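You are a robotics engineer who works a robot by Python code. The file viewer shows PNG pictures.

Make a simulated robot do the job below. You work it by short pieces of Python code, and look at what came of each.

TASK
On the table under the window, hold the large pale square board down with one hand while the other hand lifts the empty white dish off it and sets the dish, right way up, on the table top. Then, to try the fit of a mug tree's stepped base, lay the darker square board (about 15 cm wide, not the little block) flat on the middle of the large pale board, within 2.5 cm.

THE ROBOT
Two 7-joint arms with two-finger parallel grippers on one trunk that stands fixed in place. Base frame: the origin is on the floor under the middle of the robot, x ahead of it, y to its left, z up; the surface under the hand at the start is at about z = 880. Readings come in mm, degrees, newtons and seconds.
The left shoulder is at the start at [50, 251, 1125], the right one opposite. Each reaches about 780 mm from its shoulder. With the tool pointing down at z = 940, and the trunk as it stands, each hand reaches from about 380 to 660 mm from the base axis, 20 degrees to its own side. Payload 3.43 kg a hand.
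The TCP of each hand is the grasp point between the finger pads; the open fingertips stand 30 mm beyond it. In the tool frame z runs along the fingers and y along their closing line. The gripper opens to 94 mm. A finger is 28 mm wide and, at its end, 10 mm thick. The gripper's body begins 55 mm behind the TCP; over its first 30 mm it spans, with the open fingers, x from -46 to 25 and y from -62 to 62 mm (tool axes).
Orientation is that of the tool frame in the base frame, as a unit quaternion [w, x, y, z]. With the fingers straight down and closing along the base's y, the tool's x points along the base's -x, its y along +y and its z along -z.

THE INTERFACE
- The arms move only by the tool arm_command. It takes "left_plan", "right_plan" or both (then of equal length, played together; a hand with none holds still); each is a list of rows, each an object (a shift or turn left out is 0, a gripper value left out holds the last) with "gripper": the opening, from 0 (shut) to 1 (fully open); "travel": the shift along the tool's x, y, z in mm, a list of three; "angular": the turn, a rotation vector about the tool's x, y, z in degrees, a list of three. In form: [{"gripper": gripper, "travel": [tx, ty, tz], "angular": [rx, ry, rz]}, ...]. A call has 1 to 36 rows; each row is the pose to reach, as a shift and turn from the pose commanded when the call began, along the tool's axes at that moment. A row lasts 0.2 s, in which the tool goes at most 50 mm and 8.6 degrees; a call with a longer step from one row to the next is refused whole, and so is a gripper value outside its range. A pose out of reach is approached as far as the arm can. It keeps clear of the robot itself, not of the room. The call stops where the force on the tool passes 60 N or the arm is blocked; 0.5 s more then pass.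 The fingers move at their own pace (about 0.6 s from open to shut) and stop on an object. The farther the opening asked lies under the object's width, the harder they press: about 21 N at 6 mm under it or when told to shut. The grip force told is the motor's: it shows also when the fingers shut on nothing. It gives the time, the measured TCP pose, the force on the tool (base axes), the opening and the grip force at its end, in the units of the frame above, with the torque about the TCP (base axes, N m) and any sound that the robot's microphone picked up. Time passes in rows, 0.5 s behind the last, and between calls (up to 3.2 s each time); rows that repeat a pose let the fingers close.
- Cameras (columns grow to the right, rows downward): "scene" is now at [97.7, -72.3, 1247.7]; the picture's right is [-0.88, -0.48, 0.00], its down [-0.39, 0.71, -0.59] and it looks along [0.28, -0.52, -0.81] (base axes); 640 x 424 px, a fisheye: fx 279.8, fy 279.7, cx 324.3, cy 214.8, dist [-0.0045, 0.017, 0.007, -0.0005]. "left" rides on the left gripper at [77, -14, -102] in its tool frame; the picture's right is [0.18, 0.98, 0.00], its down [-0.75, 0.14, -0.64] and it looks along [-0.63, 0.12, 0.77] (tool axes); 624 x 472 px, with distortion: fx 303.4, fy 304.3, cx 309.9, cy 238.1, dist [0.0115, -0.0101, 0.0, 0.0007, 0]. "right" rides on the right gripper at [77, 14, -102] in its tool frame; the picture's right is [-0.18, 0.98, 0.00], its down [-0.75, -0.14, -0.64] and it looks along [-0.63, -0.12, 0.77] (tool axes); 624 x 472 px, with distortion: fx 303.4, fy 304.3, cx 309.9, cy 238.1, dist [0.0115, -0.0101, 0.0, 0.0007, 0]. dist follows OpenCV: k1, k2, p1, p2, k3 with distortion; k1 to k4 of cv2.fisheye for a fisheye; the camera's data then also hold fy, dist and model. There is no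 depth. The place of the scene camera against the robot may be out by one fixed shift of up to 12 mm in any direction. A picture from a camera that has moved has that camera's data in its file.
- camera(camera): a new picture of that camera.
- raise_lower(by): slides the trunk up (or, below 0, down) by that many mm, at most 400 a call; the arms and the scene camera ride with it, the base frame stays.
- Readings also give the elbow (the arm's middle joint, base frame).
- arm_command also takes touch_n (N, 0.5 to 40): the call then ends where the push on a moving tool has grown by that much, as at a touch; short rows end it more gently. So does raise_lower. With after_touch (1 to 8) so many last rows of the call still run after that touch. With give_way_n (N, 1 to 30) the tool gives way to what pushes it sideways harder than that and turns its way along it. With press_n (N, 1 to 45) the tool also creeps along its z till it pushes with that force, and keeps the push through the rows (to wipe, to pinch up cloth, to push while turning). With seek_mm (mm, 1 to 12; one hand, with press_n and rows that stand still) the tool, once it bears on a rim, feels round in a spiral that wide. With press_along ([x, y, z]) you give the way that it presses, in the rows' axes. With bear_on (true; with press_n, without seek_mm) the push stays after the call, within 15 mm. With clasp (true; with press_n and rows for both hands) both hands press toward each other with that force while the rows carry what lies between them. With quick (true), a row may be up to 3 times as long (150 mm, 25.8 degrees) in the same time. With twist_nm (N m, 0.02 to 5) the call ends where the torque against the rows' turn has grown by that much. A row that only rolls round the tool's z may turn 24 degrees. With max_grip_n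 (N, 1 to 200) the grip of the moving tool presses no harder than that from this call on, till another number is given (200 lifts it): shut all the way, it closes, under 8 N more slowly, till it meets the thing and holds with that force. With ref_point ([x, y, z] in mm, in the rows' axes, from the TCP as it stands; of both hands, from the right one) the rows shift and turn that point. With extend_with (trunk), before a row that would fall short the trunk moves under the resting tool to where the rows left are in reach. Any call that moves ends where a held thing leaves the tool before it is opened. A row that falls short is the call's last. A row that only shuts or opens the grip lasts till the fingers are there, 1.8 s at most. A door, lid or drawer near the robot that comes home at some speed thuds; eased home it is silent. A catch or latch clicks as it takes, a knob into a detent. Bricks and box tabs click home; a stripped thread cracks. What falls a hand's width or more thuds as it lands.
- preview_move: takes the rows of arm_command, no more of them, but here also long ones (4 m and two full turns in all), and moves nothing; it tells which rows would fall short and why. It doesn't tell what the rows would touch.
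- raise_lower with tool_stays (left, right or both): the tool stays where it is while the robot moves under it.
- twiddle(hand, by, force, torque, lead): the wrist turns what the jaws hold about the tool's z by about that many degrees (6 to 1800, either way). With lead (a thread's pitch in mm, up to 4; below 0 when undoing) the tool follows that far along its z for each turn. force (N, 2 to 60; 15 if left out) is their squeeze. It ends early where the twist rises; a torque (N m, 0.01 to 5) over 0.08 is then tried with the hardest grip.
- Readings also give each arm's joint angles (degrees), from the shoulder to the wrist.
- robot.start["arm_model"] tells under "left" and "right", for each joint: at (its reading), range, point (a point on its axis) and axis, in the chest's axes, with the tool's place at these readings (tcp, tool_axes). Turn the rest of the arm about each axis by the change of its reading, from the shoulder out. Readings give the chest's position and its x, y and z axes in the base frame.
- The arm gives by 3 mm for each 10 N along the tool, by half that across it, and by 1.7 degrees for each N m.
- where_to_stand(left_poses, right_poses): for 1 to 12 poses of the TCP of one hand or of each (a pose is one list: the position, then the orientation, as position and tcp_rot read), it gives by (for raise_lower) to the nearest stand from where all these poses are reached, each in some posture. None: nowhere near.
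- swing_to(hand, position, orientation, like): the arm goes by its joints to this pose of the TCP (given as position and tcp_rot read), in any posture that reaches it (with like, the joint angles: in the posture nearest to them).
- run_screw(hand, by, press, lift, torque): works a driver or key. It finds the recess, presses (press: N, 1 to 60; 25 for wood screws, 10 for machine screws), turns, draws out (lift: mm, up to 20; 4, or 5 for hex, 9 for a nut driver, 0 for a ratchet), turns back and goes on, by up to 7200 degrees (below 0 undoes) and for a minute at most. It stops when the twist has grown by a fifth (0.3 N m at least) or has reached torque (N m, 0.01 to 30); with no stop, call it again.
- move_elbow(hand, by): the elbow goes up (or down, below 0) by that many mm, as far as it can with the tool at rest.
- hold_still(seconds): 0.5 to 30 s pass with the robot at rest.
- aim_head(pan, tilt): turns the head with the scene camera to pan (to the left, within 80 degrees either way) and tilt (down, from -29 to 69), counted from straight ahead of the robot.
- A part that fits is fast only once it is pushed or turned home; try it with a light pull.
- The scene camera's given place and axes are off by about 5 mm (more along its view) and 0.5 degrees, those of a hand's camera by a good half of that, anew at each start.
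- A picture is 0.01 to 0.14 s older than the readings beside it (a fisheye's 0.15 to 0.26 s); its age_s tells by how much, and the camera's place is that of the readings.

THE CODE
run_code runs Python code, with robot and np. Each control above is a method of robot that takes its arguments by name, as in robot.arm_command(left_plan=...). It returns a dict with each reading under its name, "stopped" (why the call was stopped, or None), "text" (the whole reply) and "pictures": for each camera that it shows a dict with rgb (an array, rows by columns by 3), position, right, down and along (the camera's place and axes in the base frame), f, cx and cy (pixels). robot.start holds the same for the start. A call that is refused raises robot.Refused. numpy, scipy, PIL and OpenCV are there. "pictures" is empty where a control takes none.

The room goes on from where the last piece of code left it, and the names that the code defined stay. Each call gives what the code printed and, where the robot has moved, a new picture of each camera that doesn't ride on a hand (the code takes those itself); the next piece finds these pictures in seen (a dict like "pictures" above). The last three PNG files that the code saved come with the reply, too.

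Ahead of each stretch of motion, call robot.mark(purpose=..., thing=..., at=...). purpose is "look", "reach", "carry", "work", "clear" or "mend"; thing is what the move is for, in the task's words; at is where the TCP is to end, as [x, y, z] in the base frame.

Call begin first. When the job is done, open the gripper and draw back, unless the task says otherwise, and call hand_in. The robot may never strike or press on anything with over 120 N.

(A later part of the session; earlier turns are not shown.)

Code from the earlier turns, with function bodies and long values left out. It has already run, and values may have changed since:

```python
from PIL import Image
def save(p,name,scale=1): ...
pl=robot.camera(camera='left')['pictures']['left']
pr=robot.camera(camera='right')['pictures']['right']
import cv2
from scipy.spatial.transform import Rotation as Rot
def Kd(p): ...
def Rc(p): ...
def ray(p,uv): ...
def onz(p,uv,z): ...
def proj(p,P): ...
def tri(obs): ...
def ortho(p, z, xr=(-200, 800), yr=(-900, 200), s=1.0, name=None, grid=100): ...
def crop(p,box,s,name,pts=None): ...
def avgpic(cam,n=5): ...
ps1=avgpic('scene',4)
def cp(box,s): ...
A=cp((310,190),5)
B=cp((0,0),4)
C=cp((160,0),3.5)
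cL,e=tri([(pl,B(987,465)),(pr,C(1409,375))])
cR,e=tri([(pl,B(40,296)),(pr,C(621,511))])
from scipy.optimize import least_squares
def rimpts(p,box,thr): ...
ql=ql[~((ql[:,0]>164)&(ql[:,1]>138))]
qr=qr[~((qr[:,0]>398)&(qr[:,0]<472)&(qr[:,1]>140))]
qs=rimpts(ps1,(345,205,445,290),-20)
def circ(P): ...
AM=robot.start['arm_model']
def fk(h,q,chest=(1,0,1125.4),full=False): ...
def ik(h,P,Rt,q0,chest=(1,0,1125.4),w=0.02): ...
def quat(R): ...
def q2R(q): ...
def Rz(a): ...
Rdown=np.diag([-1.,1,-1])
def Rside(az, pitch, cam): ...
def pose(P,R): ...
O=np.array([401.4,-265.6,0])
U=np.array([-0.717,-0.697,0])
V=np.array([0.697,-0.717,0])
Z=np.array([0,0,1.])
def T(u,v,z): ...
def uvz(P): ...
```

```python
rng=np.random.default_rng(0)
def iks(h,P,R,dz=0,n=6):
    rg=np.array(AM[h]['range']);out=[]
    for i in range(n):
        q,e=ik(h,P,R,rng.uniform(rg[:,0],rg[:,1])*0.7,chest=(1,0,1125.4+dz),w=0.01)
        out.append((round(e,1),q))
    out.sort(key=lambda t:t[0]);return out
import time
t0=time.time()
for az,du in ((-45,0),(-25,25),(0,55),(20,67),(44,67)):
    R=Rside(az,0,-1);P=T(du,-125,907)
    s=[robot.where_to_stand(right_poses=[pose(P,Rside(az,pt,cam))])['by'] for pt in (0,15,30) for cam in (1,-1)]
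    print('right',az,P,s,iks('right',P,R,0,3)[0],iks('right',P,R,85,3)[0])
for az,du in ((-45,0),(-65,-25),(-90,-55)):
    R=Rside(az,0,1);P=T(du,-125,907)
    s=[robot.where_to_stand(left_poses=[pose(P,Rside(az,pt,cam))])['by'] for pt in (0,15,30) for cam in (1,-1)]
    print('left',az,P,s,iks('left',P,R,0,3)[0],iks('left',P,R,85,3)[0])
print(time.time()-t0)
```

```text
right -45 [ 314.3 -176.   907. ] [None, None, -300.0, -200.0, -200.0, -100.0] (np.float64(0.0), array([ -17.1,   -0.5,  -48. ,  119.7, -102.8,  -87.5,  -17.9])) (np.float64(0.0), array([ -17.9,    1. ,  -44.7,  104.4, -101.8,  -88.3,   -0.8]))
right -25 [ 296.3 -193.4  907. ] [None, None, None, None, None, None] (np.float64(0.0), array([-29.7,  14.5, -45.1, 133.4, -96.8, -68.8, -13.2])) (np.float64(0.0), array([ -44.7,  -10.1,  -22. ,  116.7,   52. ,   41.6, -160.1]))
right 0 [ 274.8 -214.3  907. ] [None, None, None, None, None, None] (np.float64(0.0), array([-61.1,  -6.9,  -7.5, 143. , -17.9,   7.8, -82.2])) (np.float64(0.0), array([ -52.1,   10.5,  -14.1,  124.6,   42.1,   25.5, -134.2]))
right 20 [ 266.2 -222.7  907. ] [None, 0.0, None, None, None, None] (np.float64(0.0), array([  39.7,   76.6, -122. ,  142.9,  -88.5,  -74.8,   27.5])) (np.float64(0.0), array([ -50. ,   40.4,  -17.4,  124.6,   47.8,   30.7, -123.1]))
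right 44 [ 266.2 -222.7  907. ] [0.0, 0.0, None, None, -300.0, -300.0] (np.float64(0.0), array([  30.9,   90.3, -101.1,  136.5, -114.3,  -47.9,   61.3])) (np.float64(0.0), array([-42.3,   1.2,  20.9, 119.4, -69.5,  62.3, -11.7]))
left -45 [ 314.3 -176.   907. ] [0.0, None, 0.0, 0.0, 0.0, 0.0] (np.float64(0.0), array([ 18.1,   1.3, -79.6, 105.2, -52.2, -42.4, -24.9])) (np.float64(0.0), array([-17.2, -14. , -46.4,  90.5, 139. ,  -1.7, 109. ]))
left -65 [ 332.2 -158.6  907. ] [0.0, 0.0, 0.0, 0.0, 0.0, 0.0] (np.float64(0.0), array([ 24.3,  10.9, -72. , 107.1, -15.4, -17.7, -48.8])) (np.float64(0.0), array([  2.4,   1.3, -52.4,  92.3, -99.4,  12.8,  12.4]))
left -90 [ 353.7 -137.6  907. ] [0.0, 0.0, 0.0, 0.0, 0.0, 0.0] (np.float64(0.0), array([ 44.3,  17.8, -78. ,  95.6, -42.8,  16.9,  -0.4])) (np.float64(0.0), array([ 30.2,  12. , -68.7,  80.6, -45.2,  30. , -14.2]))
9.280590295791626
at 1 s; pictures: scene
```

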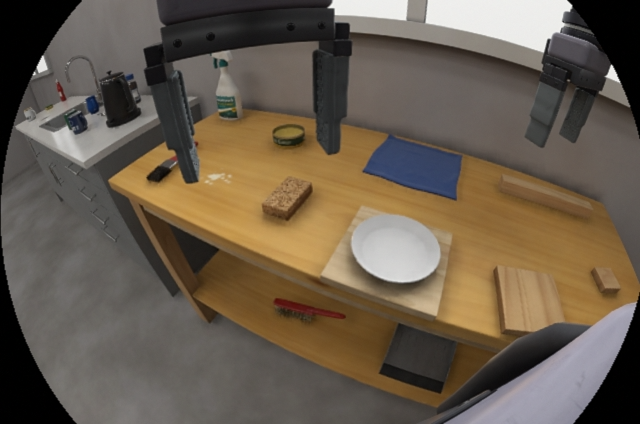

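```python
t0=time.time()
print('left pick')
for u in (120,150,180,210,240):
    print(u,T(u,-138,889),[(az,[robot.where_to_stand(left_poses=[pose(T(u,-138,889),Rside(az,0,cam))])['by'] for cam in (1,-1)]) for az in (-70,-80,-90,-100,-110,-120)])
print('right place')
for u in (55,75):
    print(u,[(az,[robot.where_to_stand(right_poses=[pose(T(u,-135,907),Rside(az,0,cam))])['by'] for cam in (1,-1)]) for az in (5,10,15,20,25,30,35)])
print(time.time()-t0)
```

```text
left pick
120 [ 219.2 -250.3  889. ] [(-70, [None, None]), (-80, [0.0, None]), (-90, [0.0, None]), (-100, [0.0, None]), (-110, [0.0, 0.0]), (-120, [-100.0, -100.0])]
150 [ 197.7 -271.2  889. ] [(-70, [None, None]), (-80, [0.0, None]), (-90, [0.0, None]), (-100, [0.0, None]), (-110, [0.0, 0.0]), (-120, [-100.0, -100.0])]
180 [ 176.2 -292.1  889. ] [(-70, [None, None]), (-80, [None, None]), (-90, [0.0, None]), (-100, [0.0, None]), (-110, [-100.0, None]), (-120, [-100.0, None])]
210 [ 154.6 -313.   889. ] [(-70, [None, None]), (-80, [None, None]), (-90, [None, None]), (-100, [None, None]), (-110, [None, None]), (-120, [None, None])]
240 [ 133.1 -333.9  889. ] [(-70, [None, None]), (-80, [None, None]), (-90, [None, None]), (-100, [None, None]), (-110, [None, None]), (-120, [None, None])]
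right place
55 [(5, [None, 0.0]), (10, [None, 0.0]), (15, [None, 0.0]), (20, [None, 0.0]), (25, [None, 0.0]), (30, [0.0, 0.0]), (35, [0.0, 0.0])]
75 [(5, [None, 0.0]), (10, [None, 0.0]), (15, [None, 0.0]), (20, [None, 0.0]), (25, [0.0, 0.0]), (30, [0.0, 0.0]), (35, [0.0, 0.0])]
10.903745889663696
at 1 s; pictures: scene
```

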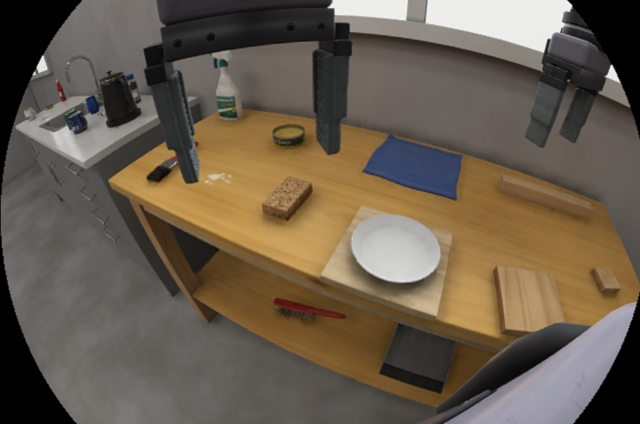

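```python
from scipy.spatial.transform import Slerp
S=dict(robot.start)
def cur(h): return np.array(S[h+'_position']),q2R(S[h+'_tcp_rot'])
def rows(h,W,base=None):
    P0,R0=base or cur(h);out=[]
    for w in W:
        d={'travel':[float(x) for x in R0.T@(np.array(w[0])-P0)],'angular':[float(x) for x in Rot.from_matrix(R0.T@w[1]).as_rotvec(degrees=True)]}
        if len(w)>2 and w[2] is not None:d['gripper']=float(w[2])
        out.append(d)
    return out
def prev(h,W):
    r=robot.preview_move(**{h+'_plan':rows(h,W)});print(r['text']);return r
D0=np.array([401.5,-266.4,899]);D1=np.array([385,-590,881.])
def dishTCP(D,az): 
    R=Rside(az,47,1);a=np.radians(az);return D-np.array([np.cos(a),np.sin(a),0])*77+Z*20-R[:,2]*15,R
Pg,Rg=dishTCP(D0,44);Pp,Rp=dishTCP(D1,44)
Wd=[(Pg-Rg[:,2]*60,Rg),(Pg,Rg),(Pg+Z*40,Rg),(Pp+Z*50,Rp),(Pp,Rp),(Pp-Rp[:,2]*40,Rp)]
Rpu=Rz(-40)@Rdown
Wp=[(T(258,85,970),Rpu),(T(258,85,915),Rpu),(T(271,10,915),Rpu),(T(271,20,990),Rpu)]
r=prev('right',Wd+Wp);print([k for k in r])
for az,cam in ((8,-1),(15,-1),(30,1)):
    Rk=Rside(az,0,cam)
    print(az,cam)
    prev('right',Wd+Wp+[(T(370,-185,980),Rk),(T(370,-185,889),Rk),(T(326,-135,889),Rk),(T(326,-135,925),Rk),(T(55,-135,925),Rk),(T(55,-135,907),Rk),(T(55,-135,907)-50*Rk[:,2],Rk)])
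print('LEFT')
Wl=[(np.array([402,-155,980]),Rdown),(np.array([402,-155,929]),Rdown),(np.array([402,-140,1000]),Rdown)]
for az in (-80,-90):
    Rk=Rside(az,0,1)
    prev('left',Wl+[(T(110,-190,960),Rk),(T(110,-190,889),Rk),(T(150,-135,889),Rk),(T(150,-135,925),Rk),(T(-50,-135,925),Rk),(T(-50,-135,907),Rk),(T(-50,-135,907)-50*Rk[:,2],Rk)])
```

```text
every row is in reach
['stopped', 'text', 'every row is in reach', 'pictures']
8 -1
right hand would fall short: row 11, 12, 13, 14, 15, 16, 17 (row 11: joint 4, 6 at its end (1 is at the shoulder); short by 200.0 mm and 133.0 degrees; another posture of the arm reaches the last pose; with extend_with the robot looks for a place from which the rows are in reach)
15 -1
right hand would fall short: row 11, 12, 13, 14, 15, 16, 17 (row 11: joint 4, 6 at its end (1 is at the shoulder); short by 200.0 mm and 138.0 degrees; another posture of the arm reaches the last pose; with extend_with the robot looks for a place from which the rows are in reach)
30 1
right hand would fall short: row 11, 12, 13, 14, 15, 16, 17 (row 11: the arm would meet the robot's body; short by 19.0 mm and 8.0 degrees; another posture of the arm reaches the last pose; with extend_with the robot looks for a place from which the rows are in reach)
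LEFT
left hand would fall short: row 1, 2, 3, 4, 5, 6, 7, 8, 9, 10 (row 1: the arm would meet the robot's body; short by 47.0 mm and 0.0 degrees; another posture of the arm reaches the last pose; with extend_with the robot looks for a place from which the rows are in reach)
left hand would fall short: row 1, 2, 3, 4, 5, 6, 7, 8, 9, 10 (row 1: the arm would meet the robot's body; short by 47.0 mm and 0.0 degrees; another posture of the arm reaches the last pose; with extend_with the robot looks for a place from which the rows are in reach)
at 1 s; pictures: scene
```

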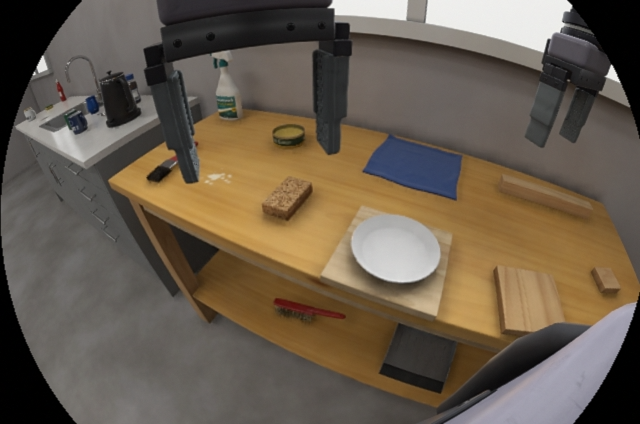

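```python
def roll(R,a): return R@Rz(a)
def track(h,W,q=None,dz=0,show=True):
    q=np.array(S[h+'_joint angles']) if q is None else q
    ch=np.array(S['chest position'])+Z*dz
    P0,R0=fk(h,q,ch)
    for w in W:
        n=max(1,int(max(np.linalg.norm(w[0]-P0)/60,np.degrees(Rot.from_matrix(R0.T@w[1]).magnitude())/20)))
        sl=Slerp([0,1],Rot.from_matrix([R0,w[1]]))
        for k in range(1,n+1):
            q,e=ik(h,P0+(w[0]-P0)*k/n,sl(k/n).as_matrix(),q,chest=ch,w=0.05)
        P0,R0=w[0],w[1]
        if show: print(w[0],q,round(e,1),'elbow',fk(h,q,ch,True)[2][3])
    return q
H=np.array([402,-155,899.])
for az,pt,ro in ((-90,70,0),(-90,60,0),(-90,50,0),(-70,55,0),(-90,55,90),(-90,55,-90),(-75,55,90),(-75,55,-90)):
    R=roll(Rside(az,pt,-1),ro);P=H-30*R[:,2]+Z*6
    print(az,pt,ro,'toolx',R[:,0]);prev('left',[(P+Z*40,R),(P,R)]);track('left',[(P,R)])
```

```text
-90 70 0 toolx [-1. -0.  0.]
every row is in reach
[ 402.  -144.7  933.2] [ 88.3  -5.4 -90.6  77.3 -88.9  69.3 -97.9] 0.0 elbow [ 345.3  203.4 1116.6]
-90 60 0 toolx [-1. -0.  0.]
every row is in reach
[ 402. -140.  931.] [ 89.    1.3 -94.4  84.6 -86.6  55.7 -98. ] 0.0 elbow [ 348.9  237.9 1118.5]
-90 50 0 toolx [-1. -0.  0.]
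every row is in reach
[ 402.  -135.7  928. ] [ 87.4   7.  -96.7  89.9 -86.2  43.4 -99.8] 0.0 elbow [ 348.3  267.8 1109.6]
-70 55 0 toolx [-0.9 -0.3  0. ]
every row is in reach
[ 396.1 -138.8  929.6] [  96.4    2.3 -103.9   95.6 -102.6   44.3  -58.9] 0.0 elbow [ 347.8  243.8 1153.8]
-90 55 90 toolx [-0.   0.8 -0.6]
left hand would fall short: row 1, 2 (row 1: joint 7 at its end (1 is at the shoulder); short by 28.0 mm and 11.0 degrees; another posture of the arm reaches the last pose; with extend_with the robot looks for a place from which the rows are in reach)
[ 402.  -137.8  929.6] [ 100.4    2.6 -109.1   94.6  -90.    35.3 -171. ] 25.5 elbow [ 345.4  245.5 1172.6]
-90 55 -90 toolx [-0.  -0.8  0.6]
every row is in reach
[ 402.  -137.8  929.6] [  99.4    1.9 -108.5   87.5  -72.2   38.   -11.8] 0.0 elbow [ 346.   242.1 1168. ]
-75 55 90 toolx [-0.2  0.8 -0.6]
every row is in reach
[ 397.5 -138.4  929.6] [ 102.6    0.9 -110.6   94.1  -91.6   35.8 -157.7] 0.2 elbow [ 343.2  237.2 1183.3]
-75 55 -90 toolx [ 0.2 -0.8  0.6]
every row is in reach
[ 397.5 -138.4  929.6] [ 100.6    1.6 -108.5   94.   -93.3   37.9   22. ] 0.0 elbow [ 345.1  240.5 1174. ]
at 1 s; pictures: scene
```

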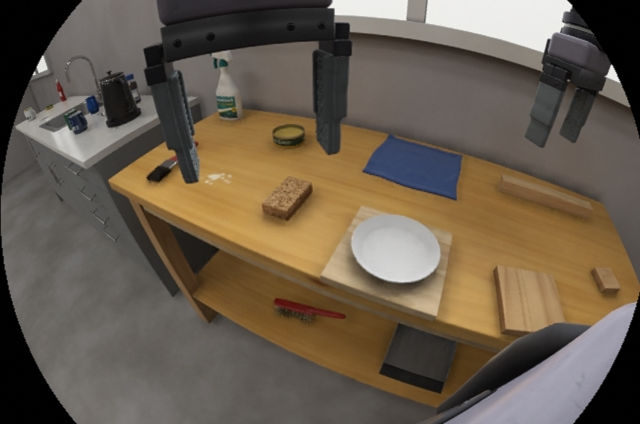

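```python
Rh=Rside(-95,68,1);Ph=H-30*Rh[:,2]+Z*4
Rmid=roll(Rside(-90,80,-1),-90)
Wl=[(np.array([370,-100,1090.]),Rmid),(Ph+Z*40,Rh),(Ph,Rh),(Ph+Z*50+np.array([-20,20,0]),Rh)]
for az,u in ((-80,150),(-85,160),(-90,150),(-90,170),(-95,180),(-95,195)):
    Rk=Rside(az,0,1);Pk=T(u,-135,889);Pq=T(-50,-135,907)
    W=Wl+[(Pk-70*Rk[:,2]+Z*40,Rk),(Pk-55*Rk[:,2],Rk),(Pk,Rk),(Pk+Z*36,Rk),(Pq+Z*18,Rk),(Pq,Rk),(Pq-50*Rk[:,2],Rk),(T(0,-170,925),Rside(-55,30,1)),(T(0,-90,925),Rside(-55,30,1))]
    print(az,u);prev('left',W)
    if (az,u)==(-90,150): track('left',W)
```

```text
-80 150
left hand would fall short: row 5, 6, 7, 8, 9, 12, 13 (row 5: the arm would meet the robot's body; short by 172.0 mm and 263.0 degrees; another posture of the arm reaches the last pose; with extend_with the robot looks for a place from which the rows are in reach)
-85 160
left hand would fall short: row 5, 6, 7, 8, 12, 13 (row 5: the arm would meet the robot's body; short by 175.0 mm and 266.0 degrees; another posture of the arm reaches the last pose; with extend_with the robot looks for a place from which the rows are in reach)
-90 150
left hand would fall short: row 5, 12, 13 (row 5: the arm would meet the robot's body; short by 163.0 mm and 267.0 degrees; another posture of the arm reaches the last pose; with extend_with the robot looks for a place from which the rows are in reach)
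[ 370. -100. 1090.] [116.3  -2.9 -91.   79.7 -62.5  82.5  -7.1] 0.0 elbow [ 316.7  216.  1256.3]
[ 403.  -143.8  970.8] [ 93.9  -4.3 -90.5  77.  -80.6  68.7  75.2] 0.0 elbow [ 345.6  208.8 1145.2]
[ 403.  -143.8  930.8] [ 87.5  -4.3 -90.5  77.  -86.9  67.8  75.2] 0.0 elbow [ 346.   208.8 1112.3]
[ 383.  -123.8  980.8] [ 94.3   0.3 -88.8  86.  -82.1  69.8  80.1] 0.0 elbow [ 347.8  232.7 1148.1]
[ 199.8 -203.4  929. ] [  21.1    5.8  -76.7  111.8 -139.3   20.6   73.6] 0.0 elbow [162.7 261.6 849.1]
[ 199.8 -218.4  889. ] [  23.8    5.   -82.3  103.2 -136.8   11.2   71.8] 0.0 elbow [173.8 257.  853.7]
[ 199.8 -273.4  889. ] [  25.1   -5.4  -83.6   92.  -139.2    9.8   74.1] 0.0 elbow [177.9 203.1 859.8]
[ 199.8 -273.4  925. ] [  21.9   -7.2  -78.2   97.2 -140.3   18.6   72.2] 0.1 elbow [164.2 194.6 855.3]
[ 343.2 -134.   925. ] [ 31.3  14.6 -61.7 100.7 -79.1  27.9  26.7] 0.0 elbow [211.  308.8 880.5]
[ 343.2 -134.   907. ] [ 28.6  13.7 -60.4  98.2 -76.7  29.5  21.1] 0.0 elbow [200.2 304.5 872.7]
[343.2 -84.  907. ] [ 25.4  21.3 -56.  103.9 -72.2  33.2  18.2] 0.0 elbow [182.6 343.7 874.3]
[ 282.9 -143.7  925. ] [  77.6    0.5 -102.5  122.9 -163.    70.2  171. ] 12.7 elbow [ 340.9  234.4 1057.5]
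[ 338.7 -201.1  925. ] [  76.2   -5.  -100.3  105.4 -163.    59.5  166.5] 1.7 elbow [ 336.3  205.6 1051.4]
-90 170
left hand would fall short: row 5, 6, 7, 8, 12, 13 (row 5: the arm would meet the robot's body; short by 178.0 mm and 268.0 degrees; another posture of the arm reaches the last pose; with extend_with the robot looks for a place from which the rows are in reach)
-95 180
left hand would fall short: row 5, 6, 7, 8, 12 (row 5: the arm would meet the robot's body; short by 4.0 mm and 1.0 degrees; another posture of the arm reaches the last pose; with extend_with the robot looks for a place from which the rows are in reach)
-95 195
left hand would fall short: row 5, 6, 7, 8, 12, 13 (row 5: the arm would meet the robot's body; short by 16.0 mm and 4.0 degrees; another posture of the arm reaches the last pose; with extend_with the robot looks for a place from which the rows are in reach)
at 1 s; pictures: scene
```

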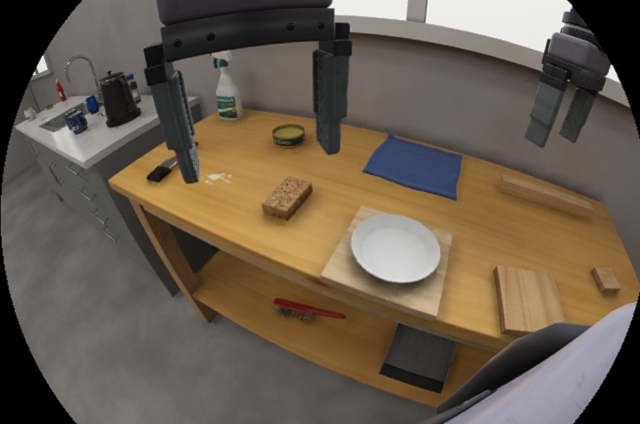

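```python
def rows(h,W,base=None):
    P0,R0=base or cur(h);out=[];last=np.zeros(3)
    for w in W:
        rv=Rot.from_matrix(R0.T@w[1]).as_rotvec(degrees=True);n=np.linalg.norm(rv)
        if n>1:
            alt=rv*(1-360/n)
            if np.linalg.norm(alt-last)<np.linalg.norm(rv-last): rv=alt
        last=rv
        d={'travel':[float(x) for x in R0.T@(np.array(w[0])-P0)],'angular':[float(x) for x in rv]}
        if len(w)>2 and w[2] is not None:d['gripper']=float(w[2])
        out.append(d)
    return out
P0,R0=cur('right')
o=R0.T@(pr['position']-P0)
for xy in ((853,522),(885,516),(915,513),(940,527),(970,570),(998,615),(1052,617),(1110,700),(853,690),(940,690)):
    d=R0.T@ray(pr,C(*xy))[0]; print(xy,o+d*(14-o[0])/d[0], o+d*(30-o[2])/d[2])
for az,u in ((-85,130),(-90,135),(-95,140),(-95,155),(-100,150)):
    Rk=Rside(az,0,1);Rq=Rside(az-8,0,1);Pk=T(u,-138,889);Pq=T(-55,-135,907)
    W=Wl+[(Pk-70*Rk[:,2]+np.array([30,0,20]),Rk),(Pk-55*Rk[:,2],Rk),(Pk,Rk),(Pk+Z*32,Rk),(Pq+Z*14,Rq),(Pq,Rq),(Pq-50*Rq[:,2],Rq)]
    print(az,u);prev('left',W)
crop(ps1,(130,20,370,200),5,'a.png');crop(ps1,(510,20,620,160),6,'b.png');crop(pl,(370,170,500,330),6,'c.png')
```

```text
(853, 522) [14.  44.5 31. ] [14.5 44.2 30. ]
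(885, 516) [14.  48.6 31.1] [14.5 48.2 30. ]
(915, 513) [14.  52.2 30.5] [14.3 52.  30. ]
(940, 527) [14.  53.8 25.5] [11.7 55.3 30. ]
(970, 570) [14.  53.7 13.6] [ 4.9 59.6 30. ]
(998, 615) [14.  53.4  2.9] [-2.7 63.9 30. ]
(1052, 617) [14.  58.2  0.8] [-4.3 71.2 30. ]
(1110, 700) [ 14.   57.6 -15.3] [-19.8  81.1  30. ]
(853, 690) [14.  35.6 -7.1] [-11.2  44.6  30. ]
(940, 690) [14.  43.7 -9.5] [-13.5  56.9  30. ]
-85 130
every row is in reach
-90 135
every row is in reach
-95 140
every row is in reach
-95 155
every row is in reach
-100 150
every row is in reach
at 1 s; pictures: scene, a.png, b.png, c.png
```

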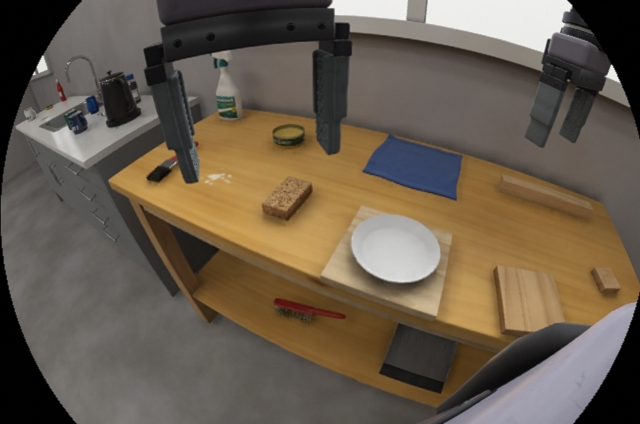

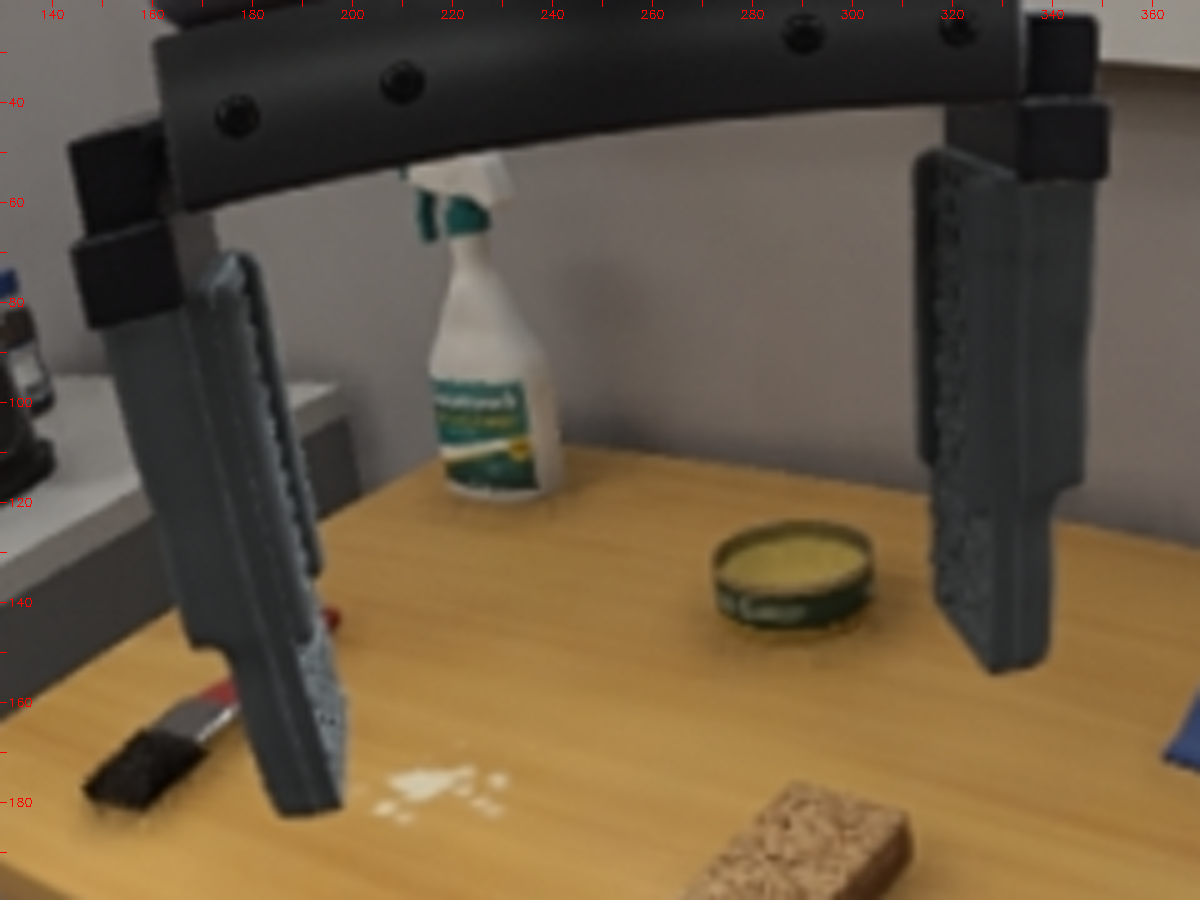

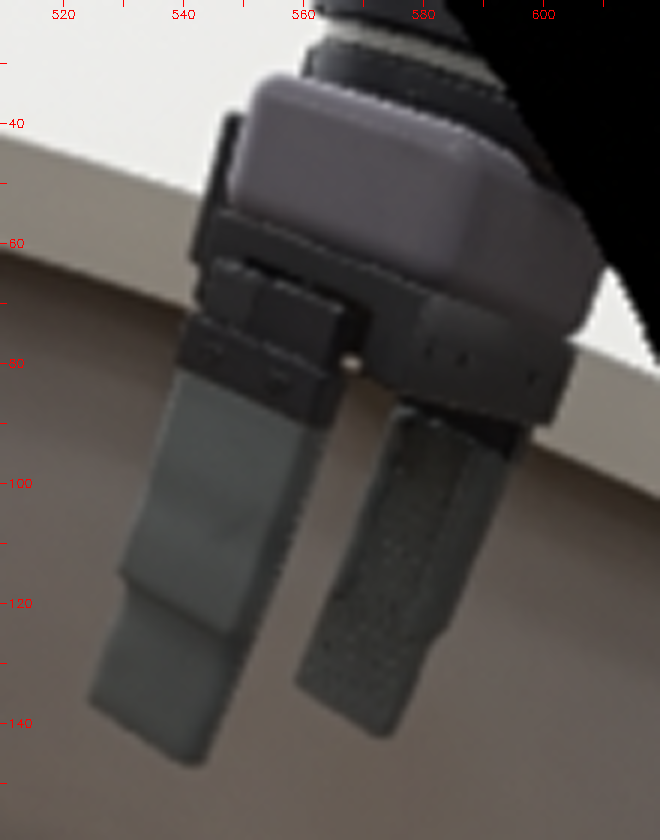

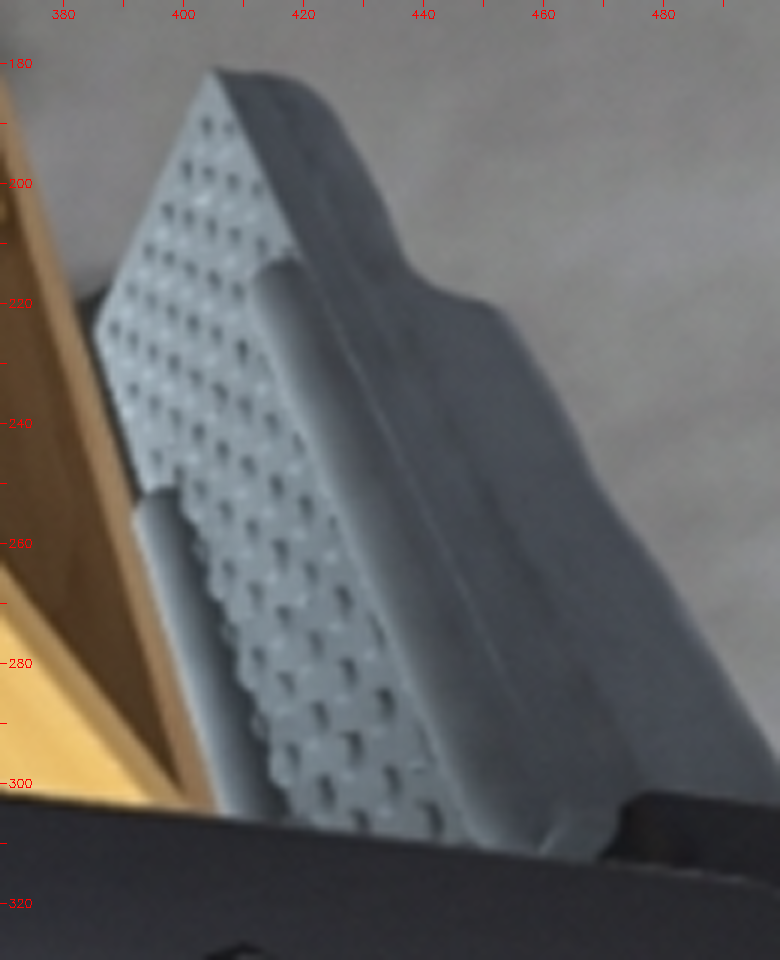

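```python
from scipy.interpolate import PchipInterpolator
CMD={h:cur(h) for h in('left','right')}
GR={'left':1.0,'right':1.0}
def ease(n,a=0.2):
    t=np.linspace(0,1,2001);v=np.minimum(1,np.minimum(t,1-t)/a+0.08);s=np.cumsum(v);s=(s-s[0])/(s[-1]-s[0])
    return np.interp(np.arange(1,n+1)/n,t,s)
def path(h,W,n=None,step=35,ang=7.0,start=None,a=0.2):
    P0,R0=start or CMD[h]
    Ps=[P0]+[np.array(w[0],float) for w in W];Rs=[R0]+[w[1] for w in W]
    g=[GR[h]]
    for w in W: g.append(w[2] if len(w)>2 and w[2] is not None else g[-1])
    d=[max(np.linalg.norm(Ps[i+1]-Ps[i])/step,np.degrees(Rot.from_matrix(Rs[i].T@Rs[i+1]).magnitude())/ang,1e-3) for i in range(len(W))]
    s=np.r_[0,np.cumsum(d)]
    if n is None:n=max(2,int(np.ceil(s[-1]*1.05)))
    t=np.clip(ease(n,a)*s[-1],0,s[-1])
    P=PchipInterpolator(s,np.array(Ps))(t);R=Slerp(s,Rot.from_matrix(Rs))(t).as_matrix();G=np.interp(t,s,g)
    ch=max(g)-min(g)>1e-6
    return [(P[i],R[i],G[i] if ch else None) for i in range(n)]
def show(r):
    print('t',r['clock'],'stopped:',r['stopped'])
    for h in('left','right'):
        print(h,r[h+'_position'],'uvz',uvz(r[h+'_position']),'F',r[h+'_contact_force'],'T',r[h+'_ft_torque'],'w',r[h+'_gripper_width'],'g',r[h+'_grip_force'],'q',r[h+'_joint angles'],'el',r[h+'_elbow'])
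    print('chest',r['chest position'])
def go(left=None,right=None,**kw):
    pl_={}
    for h,W in(('left',left),('right',right)):
        if W: pl_[h+'_plan']=rows(h,W,CMD[h])
    r=robot.arm_command(**pl_,**kw);S.update(r)
    for h,W in(('left',left),('right',right)):
        if W:
            CMD[h]=(np.array(W[-1][0],float),W[-1][1])
            if r['stopped'] or 'press_n' in kw or np.linalg.norm(CMD[h][0]-cur(h)[0])>4: CMD[h]=cur(h)
            for w in W:
                if len(w)>2 and w[2] is not None:GR[h]=w[2]
    show(r);return r
def cam(c): return robot.camera(camera=c)['pictures'][c]
H=np.array([401.5,-156,899.]);Rh=Rside(-95,70,1);Ph=H-30*Rh[:,2]+Z*3
Pg,Rg=dishTCP(D0,44);Rg=Rside(44,45,1)
WL=path('left',[(np.array([372,-100,1075.]),Rmid,0.4),(Ph-Rh[:,2]*14,Rh,0)],n=26,a=0.15)
WR=path('right',[(Pg-Rg[:,2]*60+Z*45,Rg,0.3),(Pg-Rg[:,2]*35,Rg,0.22)],n=26)
print(robot.preview_move(left_plan=rows('left',WL),right_plan=rows('right',WR))['text'])
robot.mark(purpose="reach",thing="large pale square board (left hand) and white dish (right hand)",at=[float(x) for x in Ph])
r=go(WL,WR)
pl2=cam('left');pr2=cam('right');save(pl2,'l.png',2);save(pr2,'r.png',2)
```

```text
every row is in reach
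t 7.2 stopped: None
left [402.6, -141.0, 943.1] uvz [-87.7 -88.5 943.1] F [-0.3, -0.2, 0.4] T [0.03, 0.0, 0.01] w 0.2 g 16.9 q [115.0, -12.2, -121.7, 76.2, -43.4, 45.9, 61.8] el [314.3, 173.6, 1237.9]
right [319.6, -344.8, 954.6] uvz [113.9  -0.2 954.6] F [-0.6, -0.5, 0.9] T [0.01, -0.01, -0.01] w 21.2 g 0.1 q [-19.7, 41.3, 41.9, 135.7, -94.6, 89.1, -116.7] el [-8.3, -457.3, 919.6]
chest [1.0, -0.1, 1125.3]
at 7 s; pictures: scene, l.png, r.png
```

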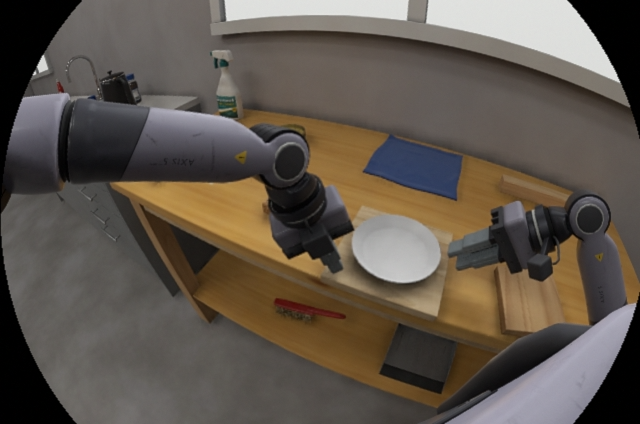

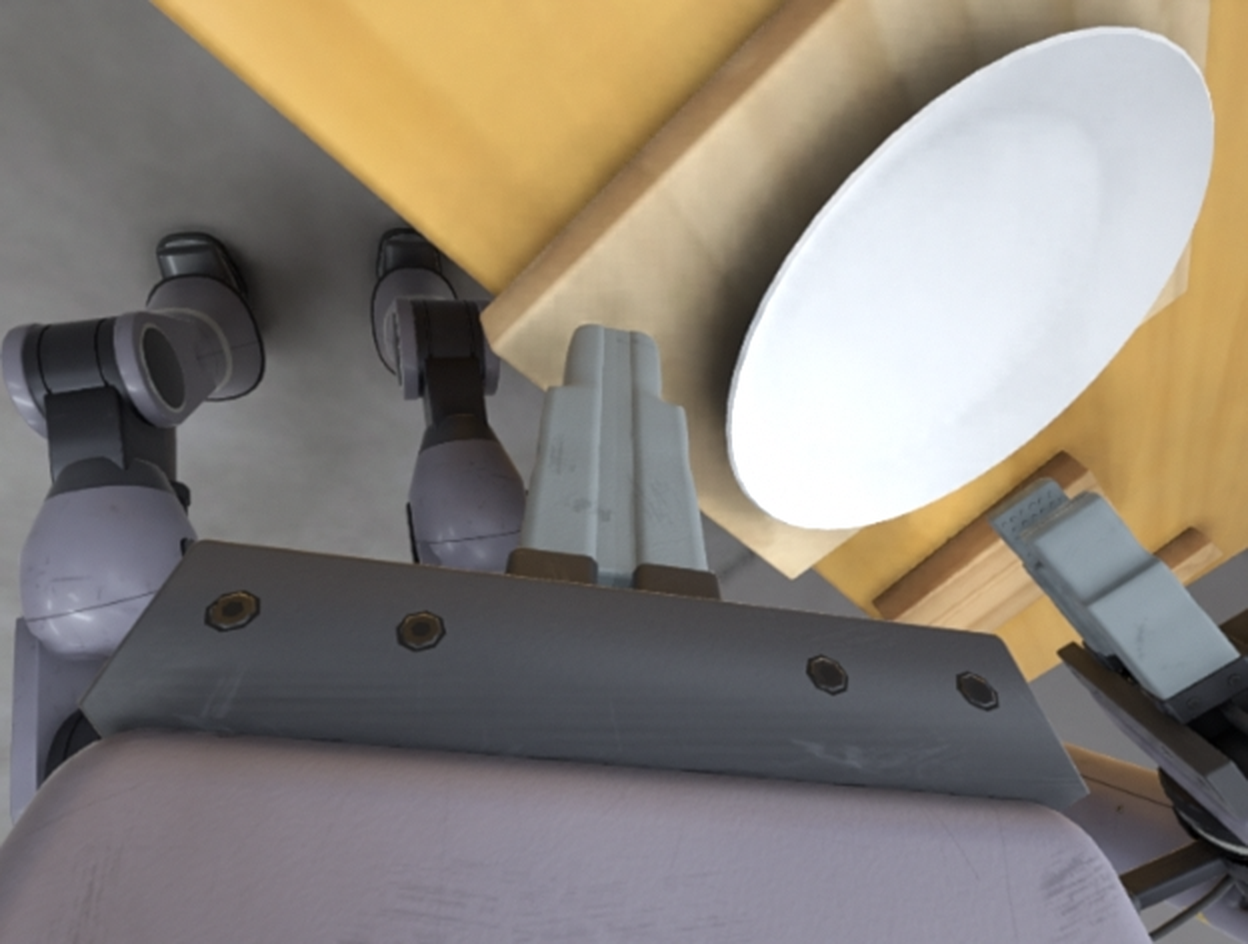

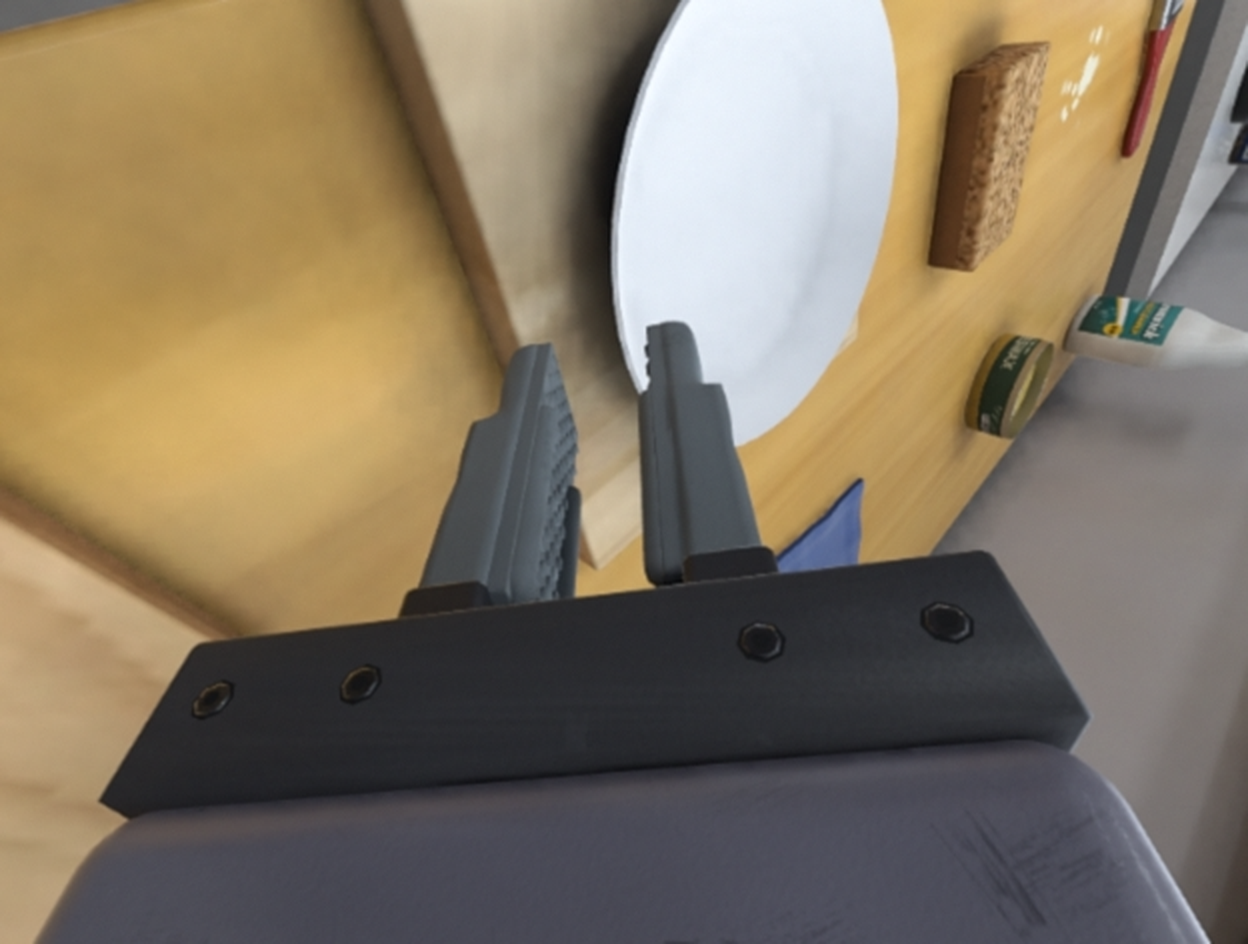

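```python
ql2=rimpts(pl2,(358,5,612,270),-14)
qr2=rimpts(pr2,(300,0,455,230),-14); qr2=qr2[(qr2[:,1]>2)&~((qr2[:,0]>316)&(qr2[:,0]<372)&(qr2[:,1]>155))]
for z in (917,919,921,923):
    print(z,circ(onz(pl2,ql2,z)),circ(onz(pr2,qr2,z)),circ(onz(pl,ql,z)),circ(onz(pr,qr,z)))
def h2(x,y): return np.array([x/2-0.25,y/2-0.25])
print('FL',tri([(pl2,h2(492,348)),(pl,B(987,465)),(pr,C(1409,375))]))
print('BR',tri([(pl2,h2(1186,292)),(pr2,h2(597,569)),(pl,B(40,296)),(pr,C(621,511))]))
print('FR',onz(pl2,h2(792,579),899))
print('dark BL',tri([(pl2,h2(1089,470)),(pr,C(470,229))]),onz(pl2,[h2(1063,451),h2(873,601)],881))
print('pale FL bottom',onz(pl2,h2(480,317),881),onz(pl2,h2(480,317),884))
def enh(p,box,s,name,lo=195,hi=255,pts=None):
    q=dict(p);q['rgb']=np.clip((np.asarray(p['rgb'],float)-lo)*255/(hi-lo),0,255).astype('uint8');crop(q,box,s,name,pts)
def ring(c,r,z,n=60):
    a=np.linspace(0,2*np.pi,n,endpoint=False);return np.c_[c[0]+r*np.cos(a),c[1]+r*np.sin(a),np.full(n,z)]
pl2=avgpic('left',4);pr2=avgpic('right',4)
enh(pl2,(350,0,620,280),4,'a.png',170,255,np.r_[ring(D0,77.5,920),ring(D0,59,904)])
enh(pr2,(280,0,470,240),4,'b.png',170,255,np.r_[ring(D0,77.5,920),ring(D0,59,904)])
```

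```text
917 (array([ 403.9, -259.4]), np.float64(77.5), np.float64(0.44)) (array([ 402.6, -264.1]), np.float64(77.7), np.float64(0.48)) (array([ 403.2, -268.1]), np.float64(77.6), np.float64(0.4)) (array([ 402.4, -265. ]), np.float64(77.7), np.float64(0.42))
919 (array([ 405.3, -256.7]), np.float64(76.1), np.float64(0.43)) (array([ 399.6, -265.2]), np.float64(76.4), np.float64(0.48)) (array([ 402.4, -267.1]), np.float64(77.2), np.float64(0.4)) (array([ 401.5, -265.8]), np.float64(77.3), np.float64(0.42))
921 (array([ 406.7, -253.9]), np.float64(74.8), np.float64(0.42)) (array([ 396.6, -266.4]), np.float64(75.1), np.float64(0.47)) (array([ 401.7, -266. ]), np.float64(76.8), np.float64(0.39)) (array([ 400.5, -266.6]), np.float64(76.9), np.float64(0.42))
923 (array([ 408.1, -251.2]), np.float64(73.5), np.float64(0.42)) (array([ 393.6, -267.5]), np.float64(73.8), np.float64(0.46)) (array([ 400.9, -265. ]), np.float64(76.4), np.float64(0.39)) (array([ 399.6, -267.3]), np.float64(76.4), np.float64(0.42))
FL (array([ 402.6, -125.9,  895.1]), [3.6, 3.2, 1.1])
BR (array([ 402.4, -402.5,  895.7]), [1.8, 1.1, 3.2, 0.8])
FR [[ 271.5 -256.1  899. ]]
dark BL (array([ 299.4, -437.9,  893.3]), [0.7, 0.7]) [[ 303.7 -428.   881. ]
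 [ 198.5 -351.1  881. ]]
pale FL bottom [[ 403.8 -121.9  881. ]] [[ 405.4 -121.4  884. ]]
at 7 s; pictures: a.png, b.png
```

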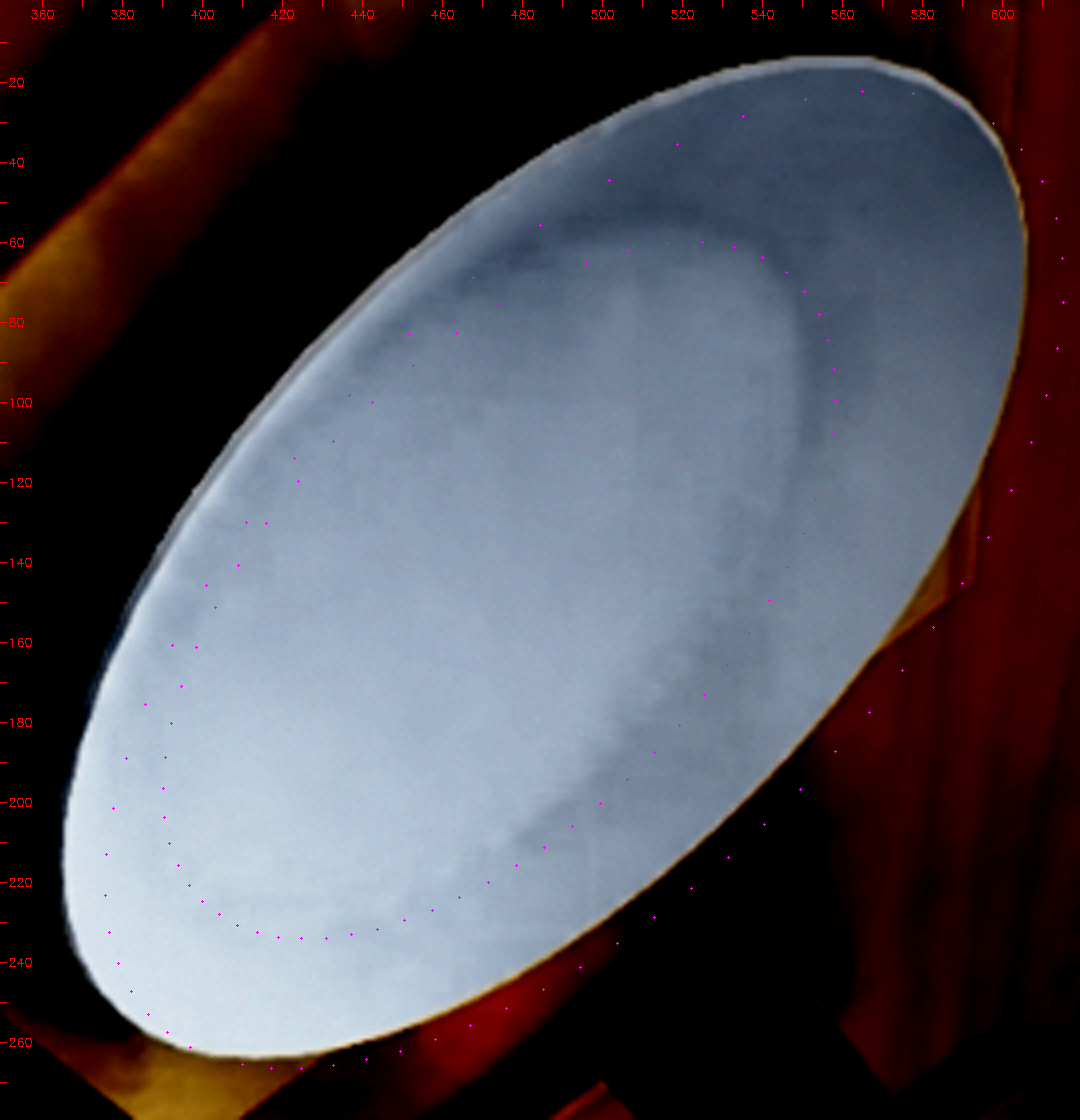

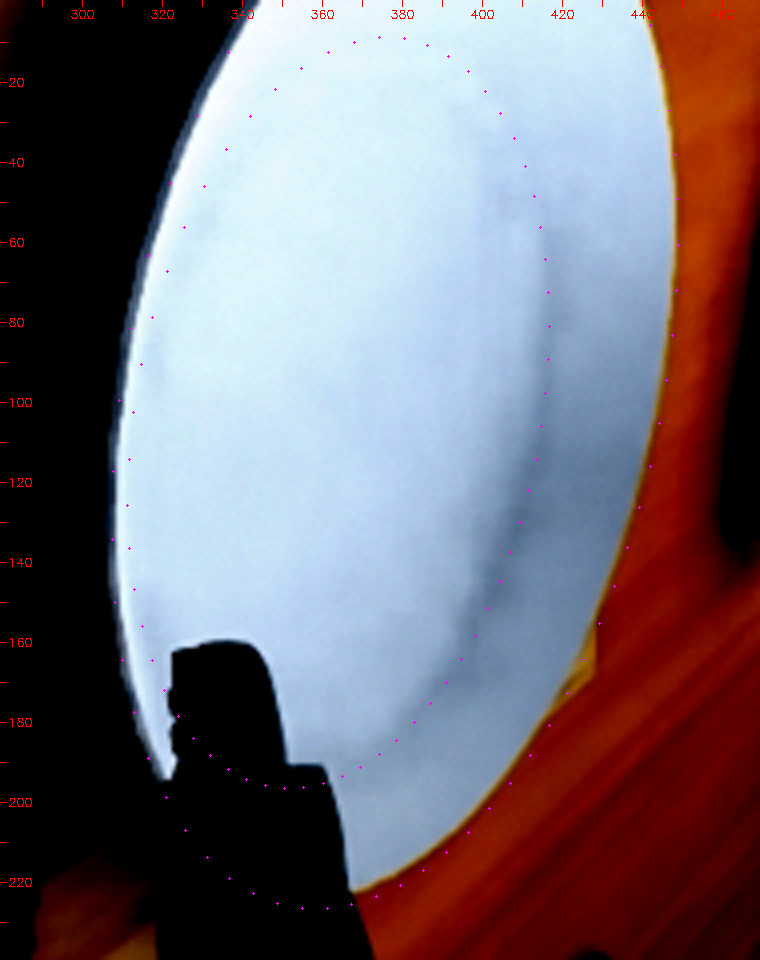

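```python
robot.mark(purpose="work",thing="hold the large pale square board down",at=[402,-147,928])
P0,R0=CMD['left']
W=[(P0+np.array([0,-4,-4]),R0),(P0+np.array([0,-6,-7]),R0)]+[(P0+np.array([0,-6,-7]),R0)]*5
r=go(left=W,press_n=10,press_along=[float(x) for x in R0.T@(-Z)],bear_on=True)
print(r['text'][:300])
P,R=cur('left');print('tip low edge',P+R@np.array([0,-8,30]),P+R@np.array([0,8,30]))
```

```text
t 8.8 stopped: None
left [404.7, -147.5, 930.4] uvz [-84.7 -82.4 930.4] F [-2.6, 2.8, 8.6] T [0.08, 0.09, -0.05] w 0.2 g 16.6 q [113.1, -13.7, -122.4, 74.5, -43.8, 45.2, 61.7] el [317.0, 164.6, 1227.2]
right [319.1, -344.4, 954.8] uvz [113.9  -0.9 954.8] F [-0.1, 0.3, -0.6] T [0.0, 0.01, -0.02] w 21.2 g 0.0 q [-19.7, 41.2, 41.9, 135.7, -94.6, 89.1, -116.7] el [-8.3, -457.3, 919.6]
chest [0.1, -0.7, 1124.9]
clock: 8.8
left_position: [404.7, -147.5, 930.4]
left_tcp_rot: [0.173, 0.984, -0.042, -0.008]
left_contact_force: [-2.6, 2.8, 8.6]
left_mean force: [-2.59, 2.99, 10.77]
left_still pressing with: 10
left_ft_torque: [0.08, 0.09, -0.05]
left_gripper_width: 0.2
left_grip_force: 16.6
left_joint angles: [
tip low edge [ 404.4 -150.2  899.5] [ 403.2 -165.2  904.9]
at 9 s; pictures: scene
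```

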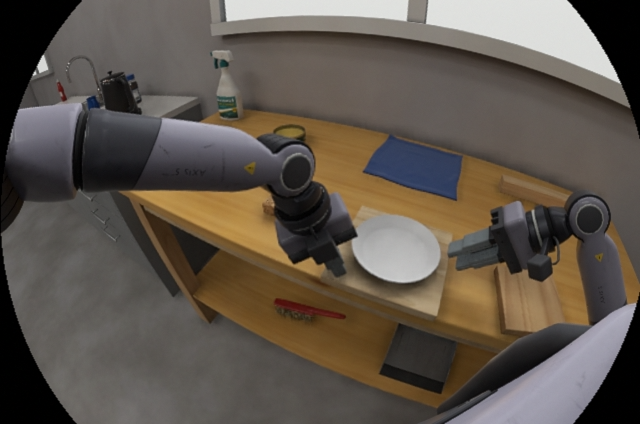

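```python
pl3=avgpic('left',3);pr3=avgpic('right',3)
pics={'pl':(pl,'left'),'pr':(pr,'right'),'pl2':(pl2,'left'),'pr2':(pr2,'right'),'ps1':(ps1,'scene')}
def corr(p,c):
    R=Rc(p);q=dict(p);q['position']=np.array(p['position'])+R@c[:3];R2=R@Rot.from_rotvec(np.radians(c[3:])).as_matrix()
    q['right'],q['down'],q['along']=R2.T;return q
f15=lambda x,y:np.array([x,y])/1.5-0.17
obs={'FL':{'pl':B(987,465),'pr':C(1409,375),'pl2':h2(492,348),'ps1':A(53,428)},
'BR':{'pl':B(40,296),'pr':C(621,511),'pl2':h2(1186,292),'pr2':h2(597,569),'ps1':A(712,217)},
'FR':{'pl2':h2(792,579),'ps1':A(633,632)},
'dBL':{'pr':C(470,229),'pl2':h2(1089,470),'ps1':A(936,377)},
'dBLb':{'pl2':h2(1063,451),'ps1':A(917,402)},
'dFLb':{'pl2':h2(873,601),'ps1':A(955,716)},
'cl1':{'pr':f15(422,316),'ps1':A(735,54)},
'cl2':{'pr':f15(587,409),'pr2':h2(863,478),'ps1':h2(726,343)},
'cork':{'pl':B(1003,851),'pr':f15(797,309),'ps1':h2(574,440)},
'spill':{'pr':f15(862,432),'pr2':h2(1088,73),'ps1':h2(432,353)}}
names=list(obs)
X0=np.array([tri([(pics[k][0],uv) for k,uv in obs[n].items()])[0] for n in names])
st=robot.start
tips=[('pr','right',C(853,522),1),('pr','right',f15(303,276),-1),('pl','left',np.array([370+217/6-.5,170+68/6-.5]),1),('pl','left',B(814,587),-1)]
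rims={'pl':ql[::12],'pr':qr[::12],'pl2':ql2[::16],'pr2':qr2[::12],'ps1':qs[::8]}
def res(x):
    cc={'left':x[:6],'right':x[6:12],'scene':x[12:18]};d=x[18:22];ft=x[22:24];X=x[24:].reshape(-1,3)
    pc={k:corr(p,cc[c]) for k,(p,c) in pics.items()}
    out=[x[:3]/2.5,x[3:6]/0.3,x[6:9]/2.5,x[9:12]/0.3,x[12:15]/8,x[15:18]/0.5,ft/1.0]
    for n,P in zip(names,X):
        for k,uv in obs[n].items(): out.append((proj(pc[k],P)[0]-uv)/1.0)
    for k,h,uv,sg in tips:
        P=np.array(st[h+'_position'])+q2R(st[h+'_tcp_rot'])@np.array([13.5,sg*(46.9+ft[0]),30+ft[1]])
        out.append((proj(pc[k],P)[0]-uv)/1.0)
    for k,q in rims.items():
        P=onz(pc[k],q,d[2]);out.append((np.linalg.norm(P[:,:2]-d[:2],axis=1)-d[3])/1.2)
    out.append((X[:3,2]-899)/0.7)
    return np.concatenate(out)
s=least_squares(res,np.r_[np.zeros(18),401.5,-266,919,77,0,0,X0.ravel()],loss='soft_l1')
x=s.x;CC={'left':x[:6],'right':x[6:12],'scene':x[12:18]}
np.set_printoptions(precision=2)
print(CC,'dish',x[18:22],x[22:24],'rms',np.sqrt(np.mean(s.fun**2)))
np.set_printoptions(precision=1)
for n,P in zip(names,x[24:].reshape(-1,3)):print(n,P,uvz(P))
for q0 in ([-19.7,41,42,135,-94,89,-116],[-10,70,20,135,-80,90,-140],[0,90,10,135,-60,90,-150]):
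    q,e=ik('right',*cur('right'),np.array(q0,float),w=0.01);print(q,e,fk('right',q,full=True)[2][3])
```

```text
{'left': array([ 4.26, -1.3 , -1.37, -0.6 , -0.04,  0.05]), 'right': array([ 3.14, -0.92, -0.08, -0.33, -0.05,  0.13]), 'scene': array([ 3.09, -1.59,  3.07,  0.63,  0.35, -0.44])} dish [ 404.13 -263.04  919.47   77.58] [ 1.26 -0.37] rms 0.5626333485872409
FL [ 404.2 -125.6  898.8] [-99.6 -98.4 898.8]
BR [ 403.1 -400.   899. ] [ 92.5  97.5 899. ]
FR [ 266.  -263.1  899. ] [ 95.4 -96.2 899. ]
dBL [ 300.9 -435.3  899.1] [190.3  51.6 899.1]
dBLb [ 299.5 -437.9  881.7] [193.2  52.5 881.7]
dFLb [ 190.8 -360.2  881.6] [217.  -79.  881.6]
cl1 [ 495.9 -499.3  888.8] [ 95.1 233.4 888.8]
cl2 [ 672.7 -332.2  887.3] [-148.1  236.9  887.3]
cork [ 564.8 -111.7  883.3] [-224.4    3.6  883.3]
spill [791.5  27.8 882.6] [-484.3   61.5  882.6]
[ -20.1   41.1   42.2  136.1  -94.6   89.1 -116.7] 0.004598357660303034 [  -9.3 -456.7  917.8]
[ -23.7   43.9   42.8  136.1  -93.2   85.1 -116.4] 0.004652362106326197 [ -17.9 -467.3  931.8]
[ -26.3   45.9   43.5  136.1  -92.2   82.4 -116.3] 0.004697584020443598 [ -23.3 -474.3  941.9]
at 9 s; pictures: none, as the robot has not moved
```

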